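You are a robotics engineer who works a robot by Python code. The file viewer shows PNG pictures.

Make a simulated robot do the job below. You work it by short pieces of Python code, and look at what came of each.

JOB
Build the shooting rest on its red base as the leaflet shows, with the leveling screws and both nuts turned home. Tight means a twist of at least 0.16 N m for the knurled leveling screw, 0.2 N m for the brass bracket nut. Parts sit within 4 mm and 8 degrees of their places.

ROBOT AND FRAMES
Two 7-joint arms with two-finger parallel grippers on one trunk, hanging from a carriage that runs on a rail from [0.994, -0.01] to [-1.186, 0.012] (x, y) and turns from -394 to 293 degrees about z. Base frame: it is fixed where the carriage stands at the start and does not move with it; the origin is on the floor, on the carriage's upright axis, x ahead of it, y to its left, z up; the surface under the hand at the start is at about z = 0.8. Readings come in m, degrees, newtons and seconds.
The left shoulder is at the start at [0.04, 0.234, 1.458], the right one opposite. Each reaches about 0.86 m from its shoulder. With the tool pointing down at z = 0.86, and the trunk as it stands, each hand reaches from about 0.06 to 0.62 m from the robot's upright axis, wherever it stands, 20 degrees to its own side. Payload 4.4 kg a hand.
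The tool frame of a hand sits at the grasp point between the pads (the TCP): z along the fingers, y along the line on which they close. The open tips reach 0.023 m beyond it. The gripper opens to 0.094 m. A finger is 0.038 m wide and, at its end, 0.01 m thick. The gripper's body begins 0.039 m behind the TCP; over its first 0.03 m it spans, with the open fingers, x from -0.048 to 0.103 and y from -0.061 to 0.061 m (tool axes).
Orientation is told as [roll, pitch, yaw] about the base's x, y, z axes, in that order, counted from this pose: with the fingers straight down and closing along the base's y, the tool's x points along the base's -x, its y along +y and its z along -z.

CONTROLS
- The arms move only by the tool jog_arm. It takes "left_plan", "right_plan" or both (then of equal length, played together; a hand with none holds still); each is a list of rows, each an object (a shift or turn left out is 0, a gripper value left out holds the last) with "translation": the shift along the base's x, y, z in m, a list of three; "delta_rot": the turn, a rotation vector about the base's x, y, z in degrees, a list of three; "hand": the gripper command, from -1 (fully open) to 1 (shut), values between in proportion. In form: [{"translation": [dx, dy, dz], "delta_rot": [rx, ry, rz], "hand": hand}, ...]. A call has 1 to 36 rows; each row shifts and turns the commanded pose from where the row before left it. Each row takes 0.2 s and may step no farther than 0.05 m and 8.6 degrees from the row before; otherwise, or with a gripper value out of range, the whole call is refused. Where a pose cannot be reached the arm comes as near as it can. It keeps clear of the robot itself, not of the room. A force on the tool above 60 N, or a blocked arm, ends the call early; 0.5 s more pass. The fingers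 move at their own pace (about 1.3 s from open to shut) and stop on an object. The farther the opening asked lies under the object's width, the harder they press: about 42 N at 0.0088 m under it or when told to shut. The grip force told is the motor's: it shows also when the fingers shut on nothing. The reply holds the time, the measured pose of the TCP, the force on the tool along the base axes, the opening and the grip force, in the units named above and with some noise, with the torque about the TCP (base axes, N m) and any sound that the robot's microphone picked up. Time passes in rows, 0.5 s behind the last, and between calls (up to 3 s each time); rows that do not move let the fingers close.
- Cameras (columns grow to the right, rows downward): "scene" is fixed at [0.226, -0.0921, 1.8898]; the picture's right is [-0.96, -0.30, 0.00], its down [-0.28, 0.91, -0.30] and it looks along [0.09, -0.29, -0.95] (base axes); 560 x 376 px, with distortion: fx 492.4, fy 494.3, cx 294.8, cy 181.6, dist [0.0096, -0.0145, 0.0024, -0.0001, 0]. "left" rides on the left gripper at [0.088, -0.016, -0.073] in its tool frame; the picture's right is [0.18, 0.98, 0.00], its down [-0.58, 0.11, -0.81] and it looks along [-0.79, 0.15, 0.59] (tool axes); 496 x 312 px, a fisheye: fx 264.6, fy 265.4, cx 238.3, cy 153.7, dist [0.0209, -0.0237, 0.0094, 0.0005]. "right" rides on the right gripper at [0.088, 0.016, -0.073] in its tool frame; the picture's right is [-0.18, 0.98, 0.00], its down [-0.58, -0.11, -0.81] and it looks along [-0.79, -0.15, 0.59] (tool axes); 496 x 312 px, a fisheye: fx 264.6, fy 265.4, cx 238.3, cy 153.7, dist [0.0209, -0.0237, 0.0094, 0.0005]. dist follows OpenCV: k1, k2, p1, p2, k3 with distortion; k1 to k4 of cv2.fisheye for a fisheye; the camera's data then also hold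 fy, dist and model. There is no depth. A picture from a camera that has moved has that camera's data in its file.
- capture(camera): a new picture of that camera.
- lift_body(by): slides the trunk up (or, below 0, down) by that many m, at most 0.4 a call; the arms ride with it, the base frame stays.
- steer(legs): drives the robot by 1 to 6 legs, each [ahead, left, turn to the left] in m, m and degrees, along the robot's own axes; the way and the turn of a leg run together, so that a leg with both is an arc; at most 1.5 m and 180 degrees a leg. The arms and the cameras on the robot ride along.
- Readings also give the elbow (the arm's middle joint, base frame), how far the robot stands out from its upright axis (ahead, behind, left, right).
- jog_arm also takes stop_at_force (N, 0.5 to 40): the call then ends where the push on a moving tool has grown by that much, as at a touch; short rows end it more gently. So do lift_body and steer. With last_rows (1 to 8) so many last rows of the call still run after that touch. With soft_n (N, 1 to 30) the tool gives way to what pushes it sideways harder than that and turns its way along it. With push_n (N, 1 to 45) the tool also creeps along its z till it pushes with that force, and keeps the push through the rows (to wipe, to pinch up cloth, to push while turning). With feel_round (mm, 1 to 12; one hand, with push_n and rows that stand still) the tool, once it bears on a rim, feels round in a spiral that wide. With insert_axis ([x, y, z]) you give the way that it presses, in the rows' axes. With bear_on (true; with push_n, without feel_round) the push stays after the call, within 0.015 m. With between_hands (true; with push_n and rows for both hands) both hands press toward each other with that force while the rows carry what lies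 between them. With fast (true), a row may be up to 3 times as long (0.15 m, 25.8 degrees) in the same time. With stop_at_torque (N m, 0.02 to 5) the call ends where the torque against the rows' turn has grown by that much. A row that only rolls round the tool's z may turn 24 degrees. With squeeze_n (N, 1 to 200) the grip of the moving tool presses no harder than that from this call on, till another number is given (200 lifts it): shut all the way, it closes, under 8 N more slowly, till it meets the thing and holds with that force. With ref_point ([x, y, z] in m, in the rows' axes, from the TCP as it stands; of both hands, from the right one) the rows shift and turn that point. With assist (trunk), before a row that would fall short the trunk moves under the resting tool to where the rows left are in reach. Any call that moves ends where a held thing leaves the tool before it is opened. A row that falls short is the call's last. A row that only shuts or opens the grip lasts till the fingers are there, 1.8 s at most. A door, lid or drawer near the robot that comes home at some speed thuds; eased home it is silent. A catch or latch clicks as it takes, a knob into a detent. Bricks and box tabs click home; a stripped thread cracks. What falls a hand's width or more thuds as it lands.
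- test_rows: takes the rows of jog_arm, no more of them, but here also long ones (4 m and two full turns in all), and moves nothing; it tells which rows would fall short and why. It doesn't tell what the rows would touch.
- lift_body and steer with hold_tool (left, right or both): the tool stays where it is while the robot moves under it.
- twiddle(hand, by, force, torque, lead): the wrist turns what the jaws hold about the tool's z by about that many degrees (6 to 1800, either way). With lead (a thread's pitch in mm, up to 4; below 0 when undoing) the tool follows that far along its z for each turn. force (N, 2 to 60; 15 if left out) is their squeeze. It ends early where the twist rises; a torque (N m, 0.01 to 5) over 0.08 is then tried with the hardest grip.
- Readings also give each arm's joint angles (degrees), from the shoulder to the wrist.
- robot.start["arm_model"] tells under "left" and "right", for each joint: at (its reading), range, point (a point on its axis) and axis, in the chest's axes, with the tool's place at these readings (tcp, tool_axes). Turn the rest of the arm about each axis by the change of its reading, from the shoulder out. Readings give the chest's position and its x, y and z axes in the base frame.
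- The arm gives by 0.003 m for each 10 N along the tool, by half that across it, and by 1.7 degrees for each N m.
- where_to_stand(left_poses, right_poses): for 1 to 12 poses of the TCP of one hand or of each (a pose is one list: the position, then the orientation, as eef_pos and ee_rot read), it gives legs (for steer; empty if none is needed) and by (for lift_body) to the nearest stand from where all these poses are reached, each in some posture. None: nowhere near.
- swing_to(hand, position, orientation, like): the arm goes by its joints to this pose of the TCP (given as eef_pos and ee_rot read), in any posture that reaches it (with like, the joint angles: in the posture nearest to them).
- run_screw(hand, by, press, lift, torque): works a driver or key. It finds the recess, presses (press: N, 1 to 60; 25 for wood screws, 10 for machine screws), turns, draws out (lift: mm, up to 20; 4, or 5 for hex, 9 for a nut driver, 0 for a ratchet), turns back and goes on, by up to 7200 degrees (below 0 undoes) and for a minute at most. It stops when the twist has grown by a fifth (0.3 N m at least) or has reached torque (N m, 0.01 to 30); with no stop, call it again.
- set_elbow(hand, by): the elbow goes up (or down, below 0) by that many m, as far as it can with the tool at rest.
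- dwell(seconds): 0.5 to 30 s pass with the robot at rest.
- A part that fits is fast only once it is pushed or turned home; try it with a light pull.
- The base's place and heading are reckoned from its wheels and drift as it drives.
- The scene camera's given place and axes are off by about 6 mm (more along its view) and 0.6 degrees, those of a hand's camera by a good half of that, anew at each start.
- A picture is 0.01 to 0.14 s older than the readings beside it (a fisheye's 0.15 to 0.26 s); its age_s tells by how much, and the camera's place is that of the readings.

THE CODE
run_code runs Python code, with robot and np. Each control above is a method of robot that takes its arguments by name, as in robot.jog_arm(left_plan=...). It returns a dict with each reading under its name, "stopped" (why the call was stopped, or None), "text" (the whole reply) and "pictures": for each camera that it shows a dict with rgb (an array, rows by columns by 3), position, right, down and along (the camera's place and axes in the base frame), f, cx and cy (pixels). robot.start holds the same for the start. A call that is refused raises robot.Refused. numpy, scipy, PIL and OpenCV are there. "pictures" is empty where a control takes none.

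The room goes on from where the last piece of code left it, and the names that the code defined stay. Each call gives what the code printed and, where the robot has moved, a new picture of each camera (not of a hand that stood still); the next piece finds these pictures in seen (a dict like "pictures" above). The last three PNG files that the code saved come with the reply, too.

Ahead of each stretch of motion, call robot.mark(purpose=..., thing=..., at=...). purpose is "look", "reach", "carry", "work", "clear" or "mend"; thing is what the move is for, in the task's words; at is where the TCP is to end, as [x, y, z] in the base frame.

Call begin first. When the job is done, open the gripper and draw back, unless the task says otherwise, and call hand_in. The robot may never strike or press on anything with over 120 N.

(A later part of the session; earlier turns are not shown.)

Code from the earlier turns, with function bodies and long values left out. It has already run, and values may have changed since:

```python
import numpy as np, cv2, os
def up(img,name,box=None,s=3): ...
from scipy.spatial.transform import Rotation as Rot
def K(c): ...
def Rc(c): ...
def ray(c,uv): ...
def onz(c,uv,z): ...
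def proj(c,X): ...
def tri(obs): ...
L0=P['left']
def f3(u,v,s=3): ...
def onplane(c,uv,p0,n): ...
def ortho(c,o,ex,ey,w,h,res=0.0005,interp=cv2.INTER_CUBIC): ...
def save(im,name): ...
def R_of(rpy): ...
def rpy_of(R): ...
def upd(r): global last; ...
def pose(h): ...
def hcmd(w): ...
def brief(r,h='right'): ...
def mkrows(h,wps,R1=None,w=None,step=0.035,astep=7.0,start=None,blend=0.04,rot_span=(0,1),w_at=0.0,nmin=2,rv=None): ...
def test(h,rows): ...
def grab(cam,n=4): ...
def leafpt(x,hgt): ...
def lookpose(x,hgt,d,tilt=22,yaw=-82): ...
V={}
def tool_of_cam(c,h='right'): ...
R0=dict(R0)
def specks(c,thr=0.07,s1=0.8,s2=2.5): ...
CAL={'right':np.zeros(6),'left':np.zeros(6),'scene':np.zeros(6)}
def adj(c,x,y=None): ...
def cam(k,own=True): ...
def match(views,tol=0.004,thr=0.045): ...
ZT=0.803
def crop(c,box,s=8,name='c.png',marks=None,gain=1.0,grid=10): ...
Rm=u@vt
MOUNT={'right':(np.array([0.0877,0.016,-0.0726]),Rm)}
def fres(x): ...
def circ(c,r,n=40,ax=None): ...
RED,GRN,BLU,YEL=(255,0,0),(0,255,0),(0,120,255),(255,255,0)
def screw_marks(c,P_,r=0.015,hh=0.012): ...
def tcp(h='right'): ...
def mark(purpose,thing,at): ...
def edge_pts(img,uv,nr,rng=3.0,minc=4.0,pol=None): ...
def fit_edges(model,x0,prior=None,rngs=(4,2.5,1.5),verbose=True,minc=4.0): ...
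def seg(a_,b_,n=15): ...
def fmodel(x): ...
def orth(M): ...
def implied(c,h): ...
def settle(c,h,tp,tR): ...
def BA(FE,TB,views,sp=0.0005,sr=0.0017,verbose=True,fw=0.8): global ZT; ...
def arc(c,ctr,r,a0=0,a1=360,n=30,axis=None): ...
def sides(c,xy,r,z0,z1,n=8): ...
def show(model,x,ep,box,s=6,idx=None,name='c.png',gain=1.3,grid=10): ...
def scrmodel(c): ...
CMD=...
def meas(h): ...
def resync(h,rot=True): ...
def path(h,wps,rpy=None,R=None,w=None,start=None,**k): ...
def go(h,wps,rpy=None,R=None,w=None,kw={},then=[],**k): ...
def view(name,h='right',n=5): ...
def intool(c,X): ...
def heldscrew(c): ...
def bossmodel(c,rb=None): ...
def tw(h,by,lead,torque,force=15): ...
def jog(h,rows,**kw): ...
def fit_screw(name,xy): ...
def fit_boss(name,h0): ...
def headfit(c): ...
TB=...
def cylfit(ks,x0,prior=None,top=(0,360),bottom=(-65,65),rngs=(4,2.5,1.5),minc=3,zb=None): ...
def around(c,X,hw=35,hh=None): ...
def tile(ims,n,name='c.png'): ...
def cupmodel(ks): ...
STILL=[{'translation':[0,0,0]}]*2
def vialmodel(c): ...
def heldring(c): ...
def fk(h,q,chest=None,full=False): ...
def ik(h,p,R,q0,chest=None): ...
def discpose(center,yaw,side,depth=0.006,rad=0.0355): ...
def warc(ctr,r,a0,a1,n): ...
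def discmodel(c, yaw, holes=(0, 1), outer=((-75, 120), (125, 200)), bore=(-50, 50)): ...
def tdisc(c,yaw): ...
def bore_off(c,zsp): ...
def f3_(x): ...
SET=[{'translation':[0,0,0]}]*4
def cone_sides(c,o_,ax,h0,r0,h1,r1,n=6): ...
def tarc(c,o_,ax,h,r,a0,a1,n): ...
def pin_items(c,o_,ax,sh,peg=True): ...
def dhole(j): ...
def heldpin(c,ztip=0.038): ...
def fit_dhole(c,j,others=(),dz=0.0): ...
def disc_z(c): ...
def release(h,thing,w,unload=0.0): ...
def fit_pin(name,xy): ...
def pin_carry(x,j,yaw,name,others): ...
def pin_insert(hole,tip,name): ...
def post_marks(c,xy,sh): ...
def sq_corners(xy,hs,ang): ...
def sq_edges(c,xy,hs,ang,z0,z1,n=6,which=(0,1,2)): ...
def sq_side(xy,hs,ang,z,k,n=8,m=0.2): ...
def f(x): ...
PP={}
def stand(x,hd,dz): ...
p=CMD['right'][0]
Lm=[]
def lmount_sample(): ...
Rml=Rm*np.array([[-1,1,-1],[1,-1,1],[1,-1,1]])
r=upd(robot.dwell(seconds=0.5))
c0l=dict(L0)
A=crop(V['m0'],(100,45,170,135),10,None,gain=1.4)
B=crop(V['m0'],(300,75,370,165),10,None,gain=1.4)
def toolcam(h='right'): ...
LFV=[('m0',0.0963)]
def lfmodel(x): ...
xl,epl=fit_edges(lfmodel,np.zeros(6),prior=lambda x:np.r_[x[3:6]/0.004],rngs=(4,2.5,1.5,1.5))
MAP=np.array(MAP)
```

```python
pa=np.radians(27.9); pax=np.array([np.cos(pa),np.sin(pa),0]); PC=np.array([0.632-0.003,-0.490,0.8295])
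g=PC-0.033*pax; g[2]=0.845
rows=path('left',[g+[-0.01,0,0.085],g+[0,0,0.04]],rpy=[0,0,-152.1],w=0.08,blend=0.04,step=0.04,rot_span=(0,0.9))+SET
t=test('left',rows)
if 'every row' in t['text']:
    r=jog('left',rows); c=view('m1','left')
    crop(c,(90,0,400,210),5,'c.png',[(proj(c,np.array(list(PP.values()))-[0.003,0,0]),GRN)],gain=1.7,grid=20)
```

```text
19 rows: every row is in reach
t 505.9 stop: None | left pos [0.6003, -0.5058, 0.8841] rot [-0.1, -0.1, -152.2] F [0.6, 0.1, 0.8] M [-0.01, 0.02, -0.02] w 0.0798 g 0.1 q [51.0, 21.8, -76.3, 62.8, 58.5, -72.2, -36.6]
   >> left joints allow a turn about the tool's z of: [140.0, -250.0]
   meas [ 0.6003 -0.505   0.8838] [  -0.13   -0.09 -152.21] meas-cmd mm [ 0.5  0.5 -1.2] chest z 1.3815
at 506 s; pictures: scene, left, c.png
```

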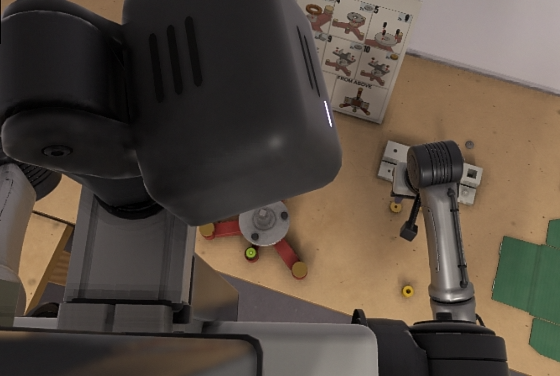

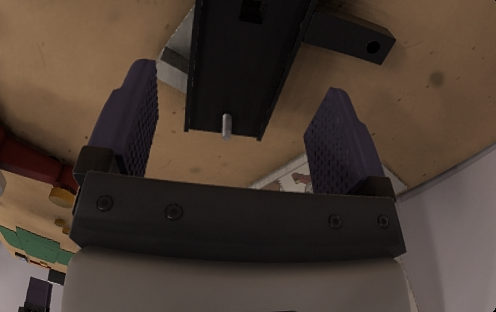

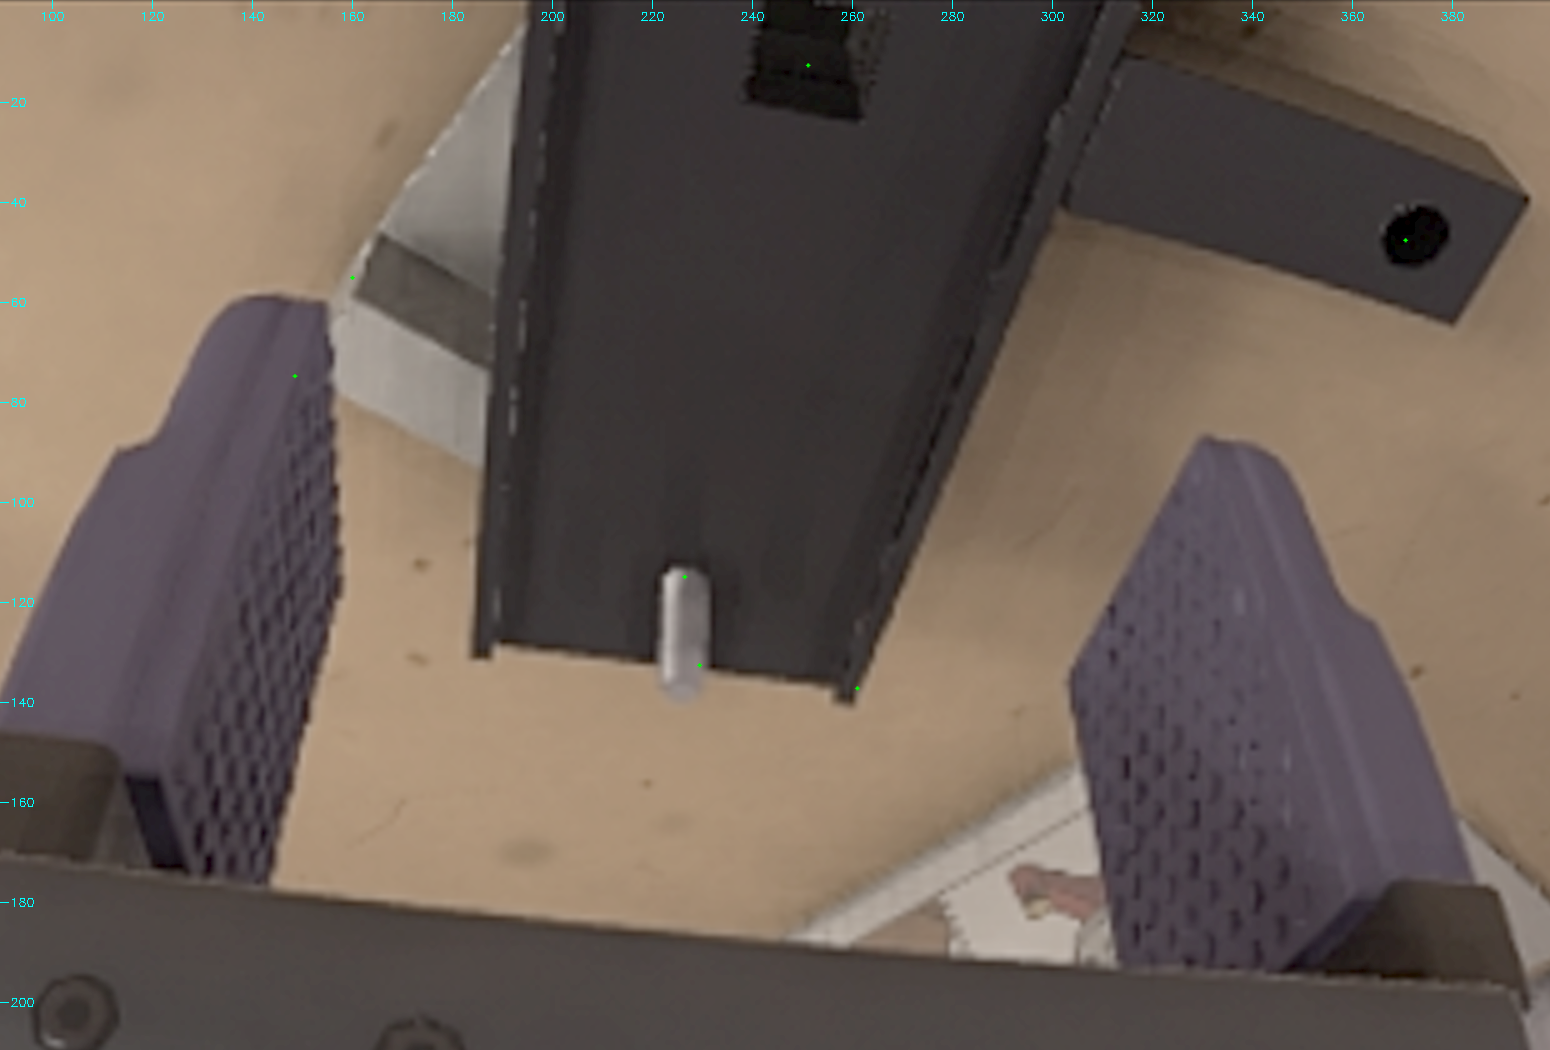

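```python
LFV=[('m0',0.0963),('m1',0.0821)]
xl,epl=fit_edges(lfmodel,CAL['left'],prior=lambda x:np.r_[x[3:6]/0.004],rngs=(2.5,1.5,1.5)); CAL['left']=xl.copy(); print(toolcam('left')['position'],np.degrees(xl[3:]))
c=cam('m1'); img=c['rgb']
def PL(x):
    X,Y,ang=x[:3]; e1=np.array([np.cos(ang),np.sin(ang),0]); e2=np.array([-np.sin(ang),np.cos(ang),0])
    return lambda u,v,z: np.array([X,Y,z])+u*e1+v*e2
def f(x):
    X,Y,ang,zf,hl,hw,hL,tw_,tl,rt,hs,us,zs=x; Q=PL(x); zl=zf+hl
    return [(img,c,*seg(Q(-0.088,hw,zl),Q(0.0,hw,zl),20)),(img,c,*seg(Q(-0.088,-hw,zl),Q(-0.016,-hw,zl),20)),
      (img,c,*seg(Q(-hL,0.02,zf),Q(-hL,0.006,zf),6)),(img,c,*seg(Q(-hL,-0.02,zf),Q(-hL,-0.006,zf),6)),
      (img,c,*seg(Q(-hL,hw-0.0022,zl),Q(-hL,hw-0.0008,zl),2)),(img,c,*seg(Q(-hL,-hw+0.0022,zl),Q(-hL,-hw+0.0008,zl),2)),
      (img,c,*seg(Q(-tw_,-0.033,zf),Q(-tw_,-tl+0.003,zf),10)),(img,c,*seg(Q(tw_,-0.035,zf),Q(tw_,-tl+0.003,zf),10)),(img,c,*seg(Q(-0.007,-tl,zf),Q(0.007,-tl,zf),6)),
      (img,c,*warc(Q(0,-rt,zf),0.0043,0,360,14)),(img,c,*seg(Q(-hs,-0.004,zf),Q(-hs,0.004,zf),6)),(img,c,*seg(Q(-0.005,hs,zf),Q(0.002,hs,zf),5)),
      (img,c,*arc(c,Q(-us,0,zs),0.003,100,260,8)),(img,c,*arc(c,Q(-us,0,zf),0.003,-50,50,5))]
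x0=[PC[0]+0.0008,PC[1]-0.0005,pa,0.8305,0.003,0.0285,0.095,0.01,0.08,0.071,0.0064,0.078,0.848]
x,ep=fit_edges(f,x0,prior=lambda x:[(x[3]-0.831)/0.0003],rngs=(4,2.5,1.5,1.2),minc=1.0); print(np.degrees(x[2])); platex=x.copy()
show(f,x,ep,(170,0,400,150),7,gain=1.8)
```

```text
fit [-0.0003  0.0017 -0.0009 -0.0003 -0.0039 -0.0015] sd [0.27 0.35 0.07 2.89 1.85 1.01] n [15, 15, 15, 15, 15, 15, 15, 15, 15, 15, 9, 15] med px 0.15508877082070197
[ 0.0874 -0.0163 -0.0746] [-0.019  -0.2228 -0.0855]
fit [ 0.6295 -0.49    0.4724  0.831   0.0029  0.0288  0.0955  0.0103  0.0846  0.0727  0.0054  0.0775  0.8466] sd [0.15 0.11 1.41 0.3  0.23 0.1  0.29 0.06 0.23 0.21 0.15 0.26 0.35] n [20, 20, 6, 6, 2, 2, 10, 10, 6, 14, 6, 5, 8, 5] med px 0.11955384456856097
27.066924434531156
at 506 s; pictures: c.png
```

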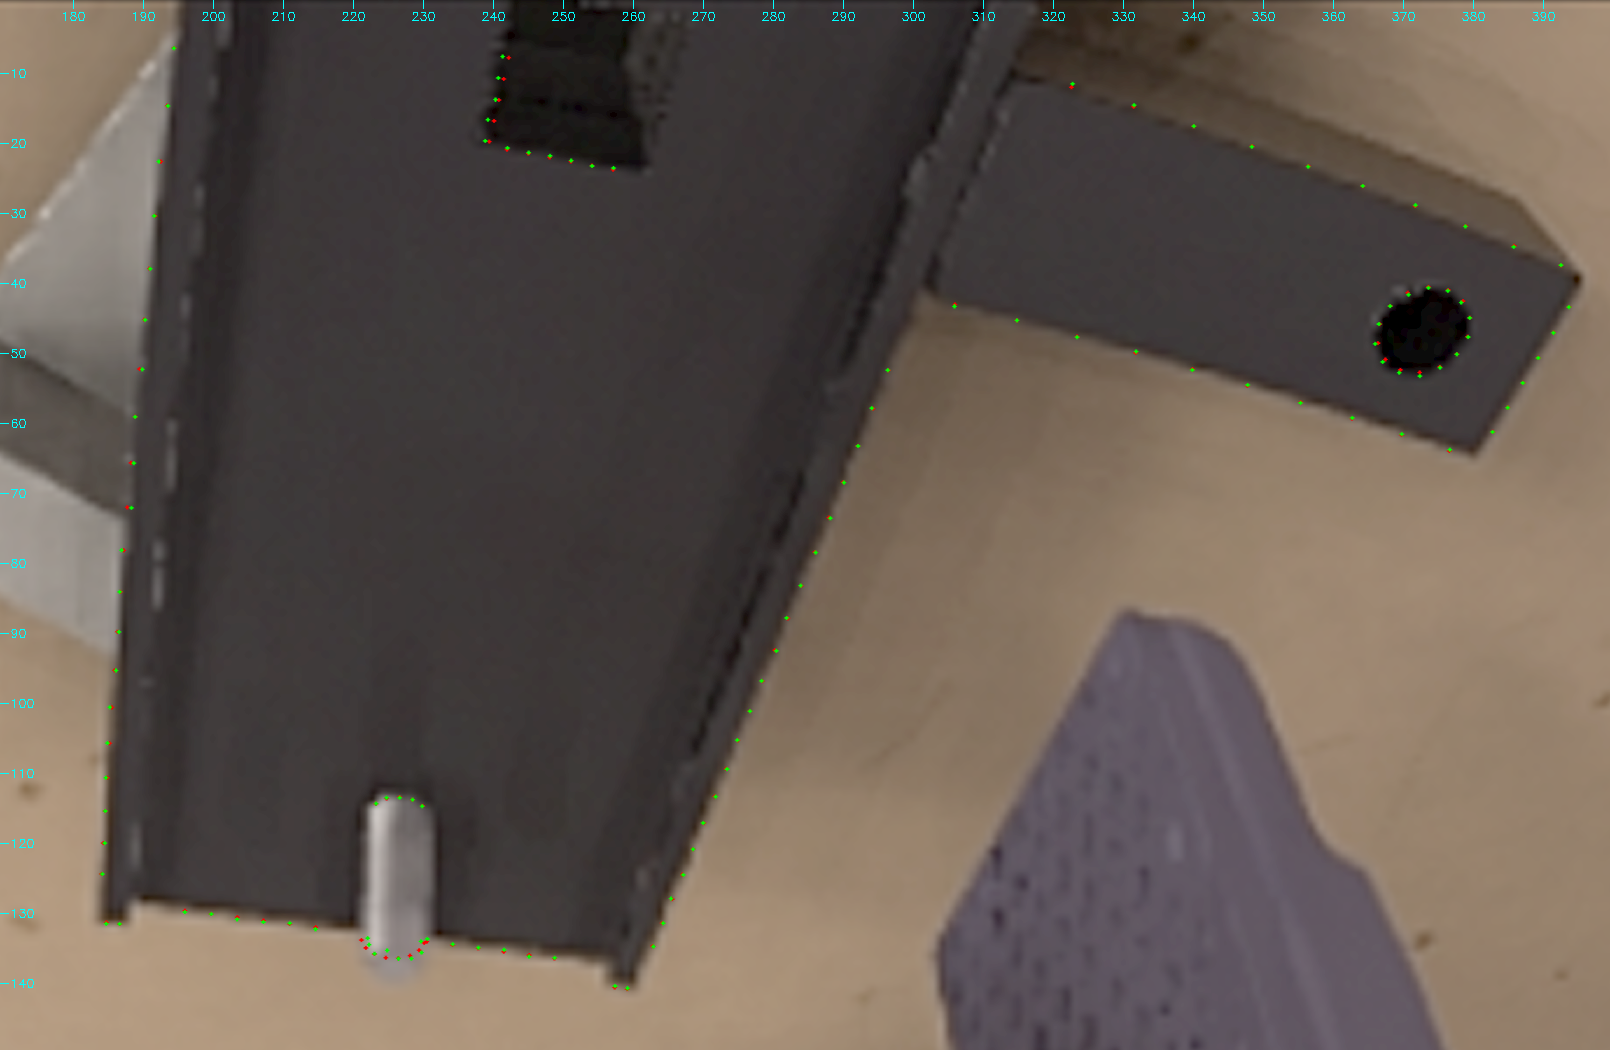

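```python
Q=PL(platex); g=Q(-0.033,0,0.8465)
r=go('left',g+[0,0,0.012],rpy=[0,0,-152.9],step=0.015)
r=go('left',g,step=0.004,kw=dict(stop_at_force=4))
if not r['stopped']: r=jog('left',[{'hand':1.0}]+STILL,squeeze_n=200)
c=view('m2','left'); crop(c,(90,0,460,210),4,'c.png',gain=1.7,grid=20)
```

```text
t 506.7 stop: None | left pos [0.5998, -0.5042, 0.857] rot [-0.1, -0.1, -152.7] F [0.7, 0.5, 0.0] M [0.02, -0.01, 0.02] w 0.0798 g 0.1 q [49.6, 19.6, -76.5, 57.5, 58.0, -69.1, -39.5]
   >> left joints allow a turn about the tool's z of: [130.0, -250.0]
   meas [ 0.5995 -0.5043  0.8571] [  -0.14   -0.15 -152.73] meas-cmd mm [-0.7  0.7 -1.4] chest z 1.3815
t 508.2 stop: None | left pos [0.6018, -0.5048, 0.8459] rot [-0.1, -0.1, -152.6] F [0.5, 0.6, 0.4] M [-0.01, 0.0, -0.03] w 0.0798 g 0.0 q [49.1, 18.3, -76.4, 54.5, 58.0, -67.6, -40.9]
   >> left joints allow a turn about the tool's z of: [130.0, -250.0]
   meas [ 0.6012 -0.5048  0.8455] [  -0.12   -0.12 -152.62] meas-cmd mm [ 1.1  0.3 -1. ] chest z 1.3815
t 509.6 stop: None | left pos [0.6017, -0.5048, 0.846] rot [-0.1, 0.0, -152.8] F [-0.2, 1.0, -0.8] M [-0.01, 0.01, -0.05] w 0.0576 g 42.2 q [49.0, 18.3, -76.4, 54.5, 57.9, -67.6, -41.1]
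   >> left joints allow a turn about the tool's z of: [130.0, -250.0]
   meas [ 0.6011 -0.5048  0.8459] [  -0.09   -0.05 -152.8 ] meas-cmd mm [ 1.   0.2 -0.6] chest z 1.3815
at 510 s; pictures: scene, left, c.png
```

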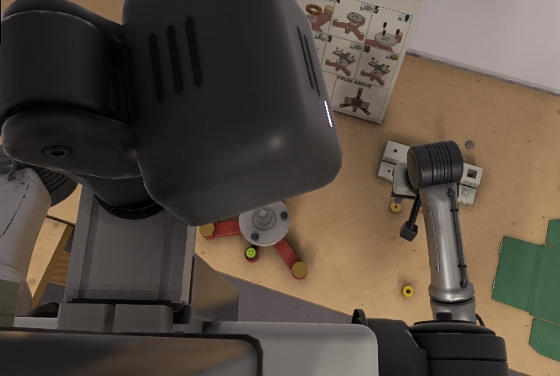

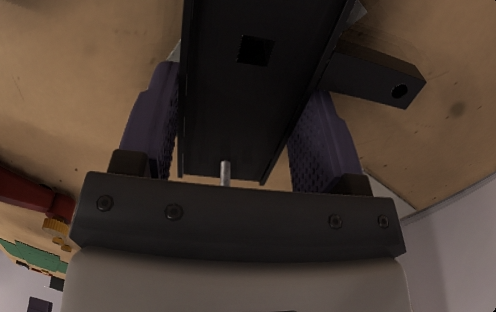

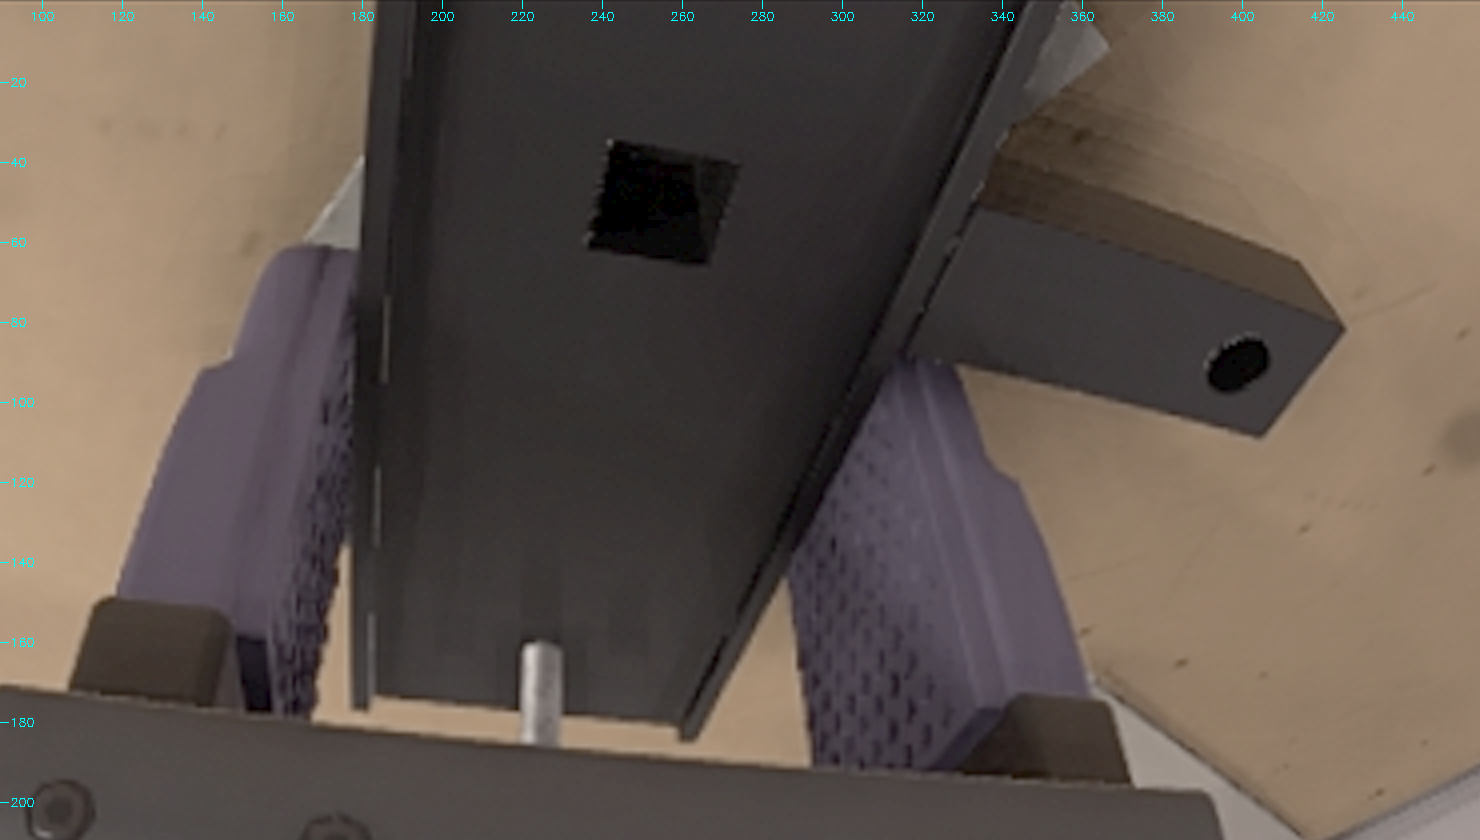

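```python
def heldplate(c,x0=None):
    """plate pose in the world for a camera on the holding hand"""
    img=c['rgb']; hl,hw,hL,tw_,tl,rt=platex[4:10]
    def frame(x):
        Rr=Rot.from_rotvec([x[4],x[5],0]).as_matrix()@Rot.from_rotvec([0,0,x[3]]).as_matrix(); return (lambda u,v,z: np.array(x[:3])+Rr@np.array([u,v,z])),Rr
    def f(x):
        Q,Rr=frame(x); hs=x[6]; zt=x[7]; P_,T_=warc([0,-x[8],zt],0.0043,0,360,14)
        return [(img,c,*seg(Q(-0.092,hw,hl),Q(-0.06,hw,hl),8)),(img,c,*seg(Q(-0.005,hw,hl),Q(0.02,hw,hl),8)),(img,c,*seg(Q(-0.092,-hw,hl),Q(-0.06,-hw,hl),8)),(img,c,*seg(Q(0.013,-hw,hl),Q(0.02,-hw,hl),4)),
         (img,c,*seg(Q(-hL,0.02,0),Q(-hL,0.006,0),6)),(img,c,*seg(Q(-hL,-0.02,0),Q(-hL,-0.006,0),6)),
         (img,c,*seg(Q(-hs,-0.005,0),Q(-hs,0.005,0),8)),(img,c,*seg(Q(hs,-0.002,0),Q(hs,0.005,0),8)),(img,c,*seg(Q(-0.005,hs,0),Q(0.005,hs,0),8)),(img,c,*seg(Q(-0.005,-hs,0),Q(0.005,-hs,0),8)),
         (img,c,np.array(x[:3])+P_@Rr.T,T_@Rr.T),(img,c,*seg(Q(-tw_,-0.04,zt),Q(-tw_,-0.078,zt),10)),(img,c,*seg(Q(tw_,-0.036,zt),Q(tw_,-0.078,zt),10))]
    yaw=np.radians(rpy_of(c['tR'])[2]+180)
    x0=[*(c['tp']+c['tR']@np.array([0.0325,0,0.0155])),yaw,0,0,0.0063,0,rt] if x0 is None else x0
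    x,ep=fit_edges(f,x0,rngs=(3,2,1.2),minc=1.0,prior=lambda x:[x[4]/0.02,x[5]/0.02,x[7]/0.002]); return x,f,ep
x,f,ep=heldplate(cam('m2')); print(intool(cam('m2'),x[:3]),np.degrees(x[3:6]))
PT_=intool(cam('m2'),x[:3])
Rh=R_of([0,0,-186.2]); post=np.array([0.3555-0.002,-0.3115,0.928])
ph=post-Rh@PT_; ph[2]=0.985; p=CMD['left'][0]; print(ph)
mark('carry','black top plate',ph-[0,0,0.035])
rows=path('left',[p+[0,0,0.14],ph+[0,0,0.022],ph],R=Rh,blend=0.06,step=0.035,rot_span=(0.2,0.88))+SET
t=test('left',rows)
if 'every row' in t['text']:
    r=jog('left',rows); print(r['left_mean force']); c=view('m3','left'); up(c['rgb'],'c.png',s=3)
```

```text
fit [ 0.6296 -0.4899  0.831   0.4688  0.0058  0.0017  0.0061  0.002   0.0716] sd [0.12 0.07 0.14 0.77 4.06 2.17 0.06 0.33 0.27] n [8, 7, 8, 4, 6, 6, 8, 8, 8, 8, 14, 10, 10] med px 0.2146564155408577
[0.0332 0.0001 0.0155] [26.8589  0.3318  0.0957]
[ 0.3205 -0.3079  0.985 ]
20 rows: every row is in reach
t 513.7 stop: None | left pos [0.3214, -0.3055, 0.9851] rot [0.0, 0.0, 173.8] F [-0.2, 0.1, -3.6] M [0.04, 0.15, -0.01] w 0.0576 g 42.2 q [48.4, 10.9, -90.2, 110.5, 48.7, -96.2, -15.0]
   >> left joints allow a turn about the tool's z of: [180.0, -210.0]
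   meas [ 0.3213 -0.3061  0.9842] [ -0.03  -0.01 173.75] meas-cmd mm [ 0.7  1.8 -0.8] chest z 1.3811
[0.06, 0.15, -3.69]
at 514 s; pictures: scene, left, c.png
```

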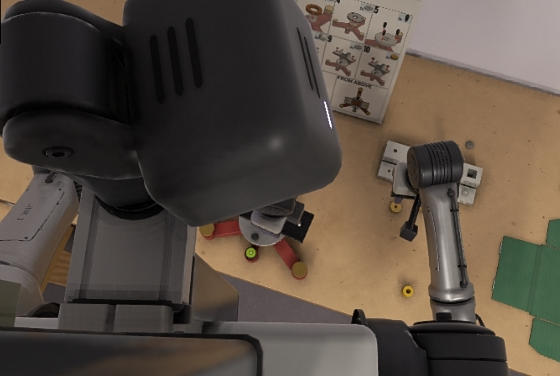

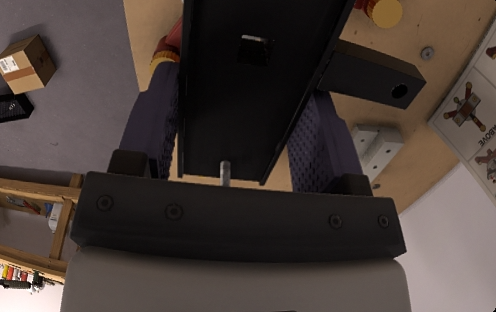

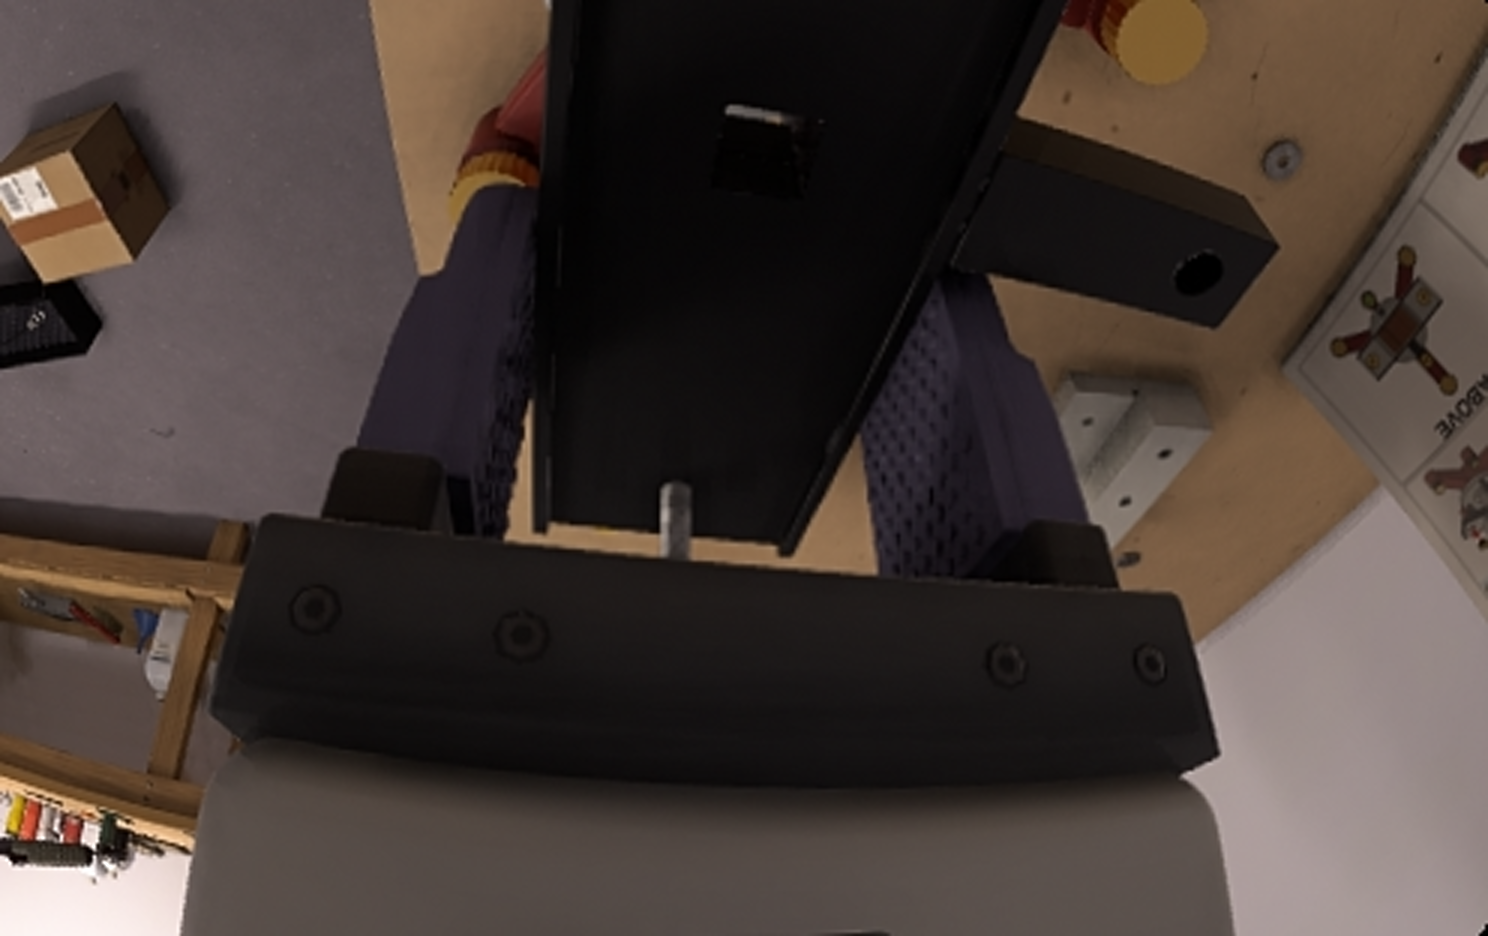

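```python
c=cam('m3'); img=c['rgb']; dz=c['tp'][2]-c['meas'][0][2]
xp,f,ep=heldplate(c); print('plate',xp[:3],intool(c,xp[:3]),np.degrees(xp[3:6]))
def fA(x): return [(img,c,*arc(c,x,0.0159,60,300,30)),(img,c,*arc(c,x-[0,0,0.012],0.0159,-40,40,8))]
xa,ep=fit_edges(fA,onz(c,np.array((386.5,12.5)),0.8484+dz),rngs=(3,2,1.2),minc=2); A=show(fA,xa,ep,(350,0,420,45),10,name=None)
xa2=onz(c,proj(c,xa),0.8484+dz); print('A',xa,xa2)
def fC(x):
    o_=np.array([x[0],x[1],0.8484+dz])
    return [(img,c,*arc(c,o_,0.0159,-25,100,16)),(img,c,*arc(c,o_-[0,0,0.012],0.0159,-30,50,10)),(img,c,*arc(c,o_-[0,0,0.0433],0.017,20,75,6))]
xc,ep=fit_edges(fC,xa2[:2]+np.array([-0.0868,0.1988]),rngs=(3,2,1.2),minc=2); B=show(fC,xc,ep,(135,25,205,85),10,name=None); tile([A,B],2)
d=xc-xa2[:2]; print('AC',np.linalg.norm(d),np.degrees(np.arctan2(d[1],d[0]))-120)
n_=np.array([d[1],-d[0]])/np.linalg.norm(d); hubm=(xc+xa2[:2])/2+0.0625*n_; print('hub',hubm,'hub-plate',hubm-xp[:2])
s=specks(V['m3'],0.05); X=onz(c,s[:,:2],0.8003+dz)[:,:2]
for xx,ss in zip(X,s):
    d=MAP-xx; j=np.argmin(np.linalg.norm(d,axis=1))
    if np.linalg.norm(d[j])<0.007: print(xx,(d[j]*1e3).round(1),ss.round(1))
```

```text
fit [ 0.353  -0.3113  0.969   6.17   -0.0012  0.0006  0.0061  0.0016  0.0724] sd [0.11 0.04 0.15 0.79 5.06 1.73 0.05 0.33 0.28] n [8, 7, 8, 4, 6, 6, 8, 8, 8, 7, 14, 10, 10] med px 0.1907010795526494
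plate [ 0.353  -0.3113  0.969 ] [ 0.0326 -0.0001  0.016 ] [353.5134  -0.0674   0.0328]
fit [ 0.3402 -0.4405  0.844 ] sd [0.51 0.95 1.34] n [26, 3] med px 0.09940895335293266
A [ 0.3402 -0.4405  0.844 ] [ 0.3419 -0.4371  0.8492]
fit [ 0.2548 -0.2392] sd [0.1  0.16] n [16, 10, 6] med px 0.11292191455926241
AC 0.21626071831077295 -6.270999198135428
hub [ 0.3556 -0.313 ] hub-plate [ 0.0026 -0.0017]
[ 0.3238 -0.5149] [ 0.5 -1.8] [417.8  25.    0.2]
[ 0.2934 -0.4387] [ 0.5 -1.1] [355.1  32.3   0.2]
[ 0.285  -0.4632] [ 0.2 -1.6] [371.1  42.4   0.1]
at 514 s; pictures: c.png
```

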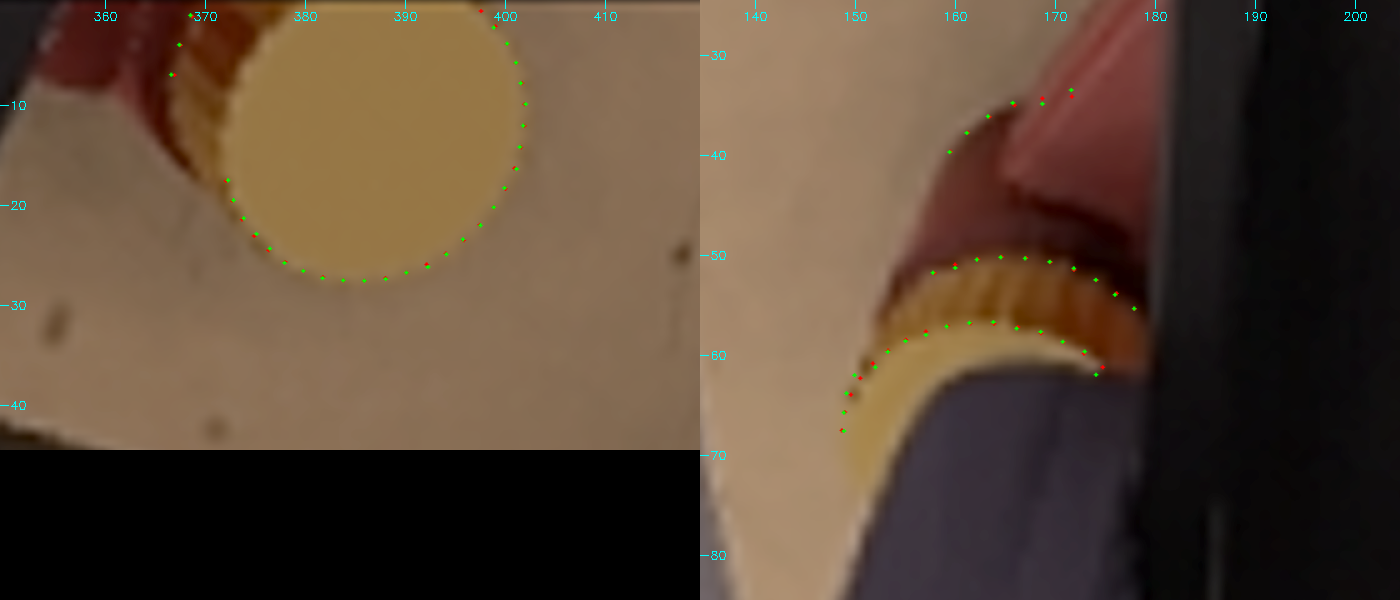

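```python
p=CMD['left'][0]
r=go('left',p+[0.0026,-0.0017,-0.012],rpy=[0,0,-186.0],step=0.006)
r=jog('left',[{'translation':[0,0,-0.004]}]*9,stop_at_force=5)
c=view('m4','left'); crop(c,(215,15,300,85),10,'c.png',gain=2.0)
```

```text
t 514.9 stop: None | left pos [0.3229, -0.3096, 0.9739] rot [0.0, 0.0, 173.6] F [-0.3, -0.1, -3.7] M [0.06, 0.15, -0.03] w 0.0576 g 42.3 q [47.9, 11.3, -90.8, 109.2, 47.9, -94.7, -16.0]
   >> left joints allow a turn about the tool's z of: [190.0, -220.0]
   meas [ 0.323  -0.3092  0.9737] [ -0.    -0.02 173.69] meas-cmd mm [-0.2  0.4  0.7] chest z 1.3811
t 517.1 stop: stopped in row 9 (left hand): the force on the tool changed by as much as was asked; the commanded pose now lies on the row's line, as far along as the tool got | left pos [0.3233, -0.308, 0.9469] rot [0.0, 0.0, 173.6] F [-0.8, -0.4, -2.7] M [0.01, 0.07, -0.01] w 0.0576 g 42.2 q [46.2, 11.2, -92.3, 105.8, 45.7, -91.6, -17.5]
   >> left joints allow a turn about the tool's z of: [190.0, -220.0]
   meas [ 0.3232 -0.3082  0.9466] [ -0.06  -0.04 173.64] meas-cmd mm [0.1 1.3 0. ] chest z 1.381
at 517 s; pictures: scene, left, c.png
```

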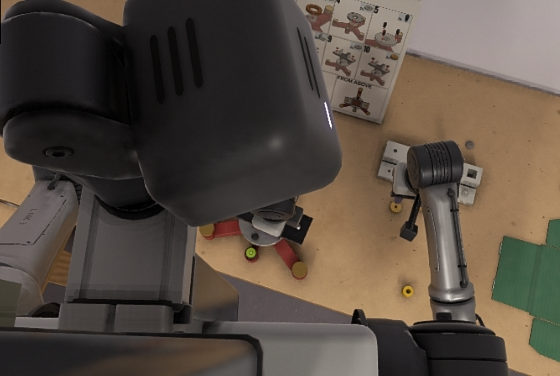

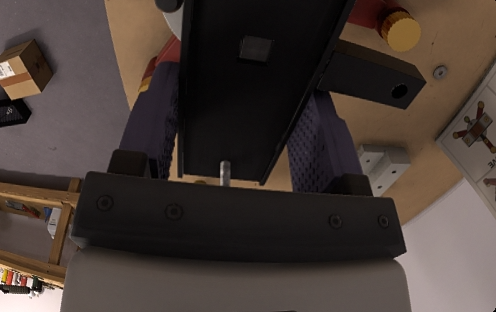

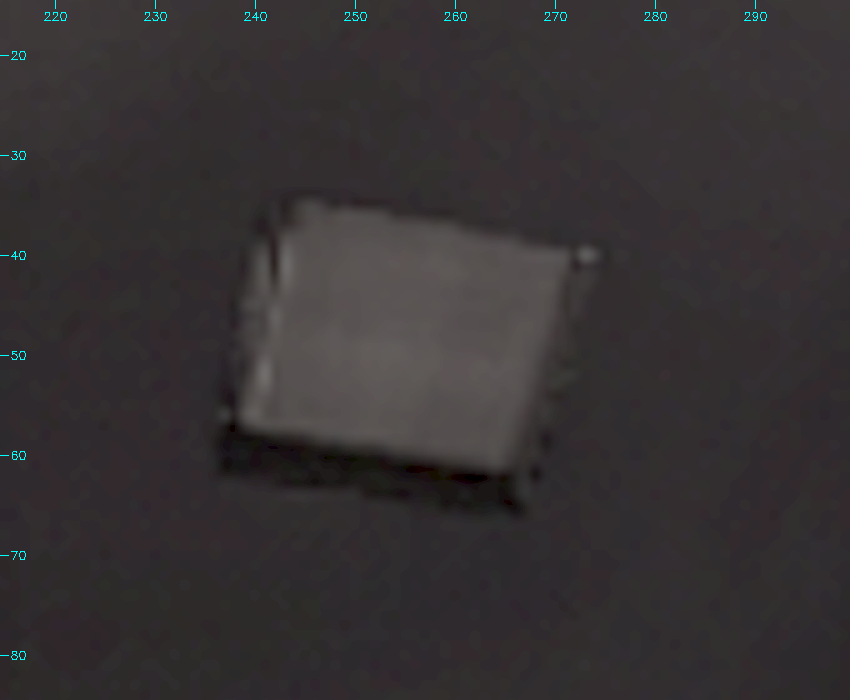

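```python
mark('work','black top plate',CMD['left'][0])
r=jog('left',[{'translation':[0,0,-0.0017]}]*3+SET); print(r['left_mean force'])
c=view('m5','left'); tile([crop(cam(k),(225,25,285,75),12,None,gain=2.0) for k in ('m4','m5')],2)
xp,f,ep=heldplate(c); print('plate',xp[:3],intool(c,xp[:3]),np.degrees(xp[3:6]))
```

```text
t 518.6 stop: None | left pos [0.3233, -0.308, 0.9467] rot [0.0, 0.3, 173.7] F [-1.7, 1.3, 10.1] M [0.08, -0.16, 0.03] w 0.0576 g 41.7 q [46.2, 11.1, -92.4, 105.7, 45.6, -91.9, -17.4]
   >> left joints allow a turn about the tool's z of: [190.0, -220.0]
   meas [ 0.3227 -0.3079  0.9458] [ -0.04   0.29 173.66] meas-cmd mm [-0.5  1.6  4.3] chest z 1.3811
[-1.39, 0.98, 10.13]
fit [ 0.356  -0.3132  0.9257  6.167   0.0027 -0.0033  0.0058  0.0022  0.0719] sd [0.11 0.04 0.14 0.8  4.81 1.65 0.05 0.35 0.32] n [8, 7, 8, 4, 6, 6, 8, 8, 8, 8, 14, 10, 10] med px 0.2060655779943503
plate [ 0.356  -0.3132  0.9257] [0.0329 0.     0.016 ] [353.3451   0.1563  -0.1917]
at 519 s; pictures: scene, c.png
```

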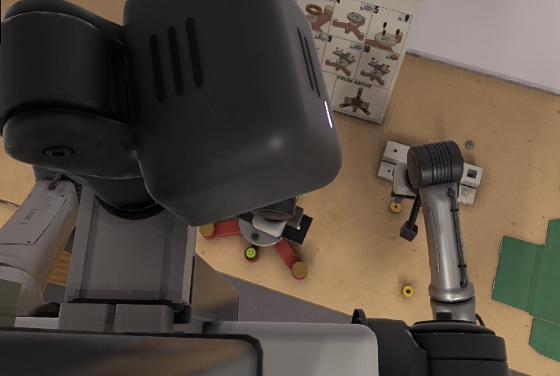

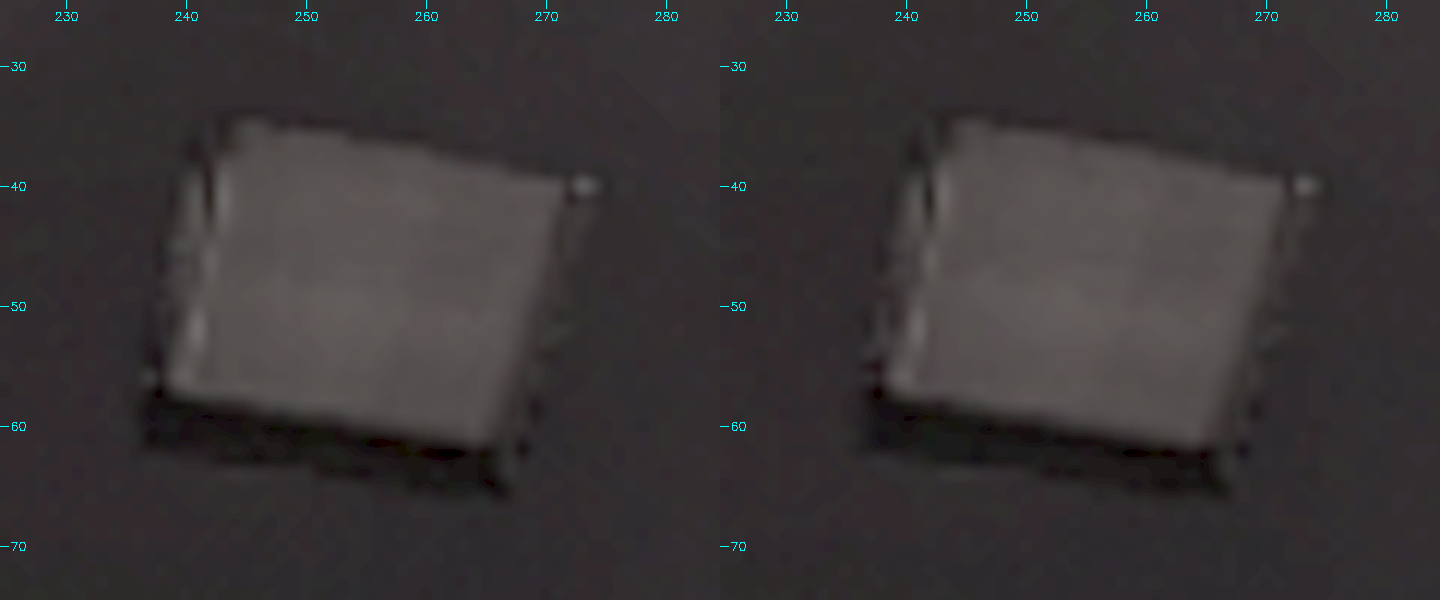

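```python
ims=[]
for k,X,hw,s in (('S7',[0.67,-0.35,0.82],48,9),('R0',[0.67,-0.35,0.82],48,9),('m0',[0.67,-0.35,0.82],48,9),('h3',[0.67,-0.35,0.82],48,9),('c5',[0.61,-0.335,0.82],54,8),('d2',[0.67,-0.35,0.82],48,9)):
    c=cam(k); ims.append(crop(c,around(c,X,hw if k!='m0' else 32,hw if k!='S7' else 40),s,None,gain=1.2))
tile(ims[:3],3,'c.png'); tile(ims[3:],3,'d.png')
```

```text
at 519 s; pictures: none, as the robot has not moved
```

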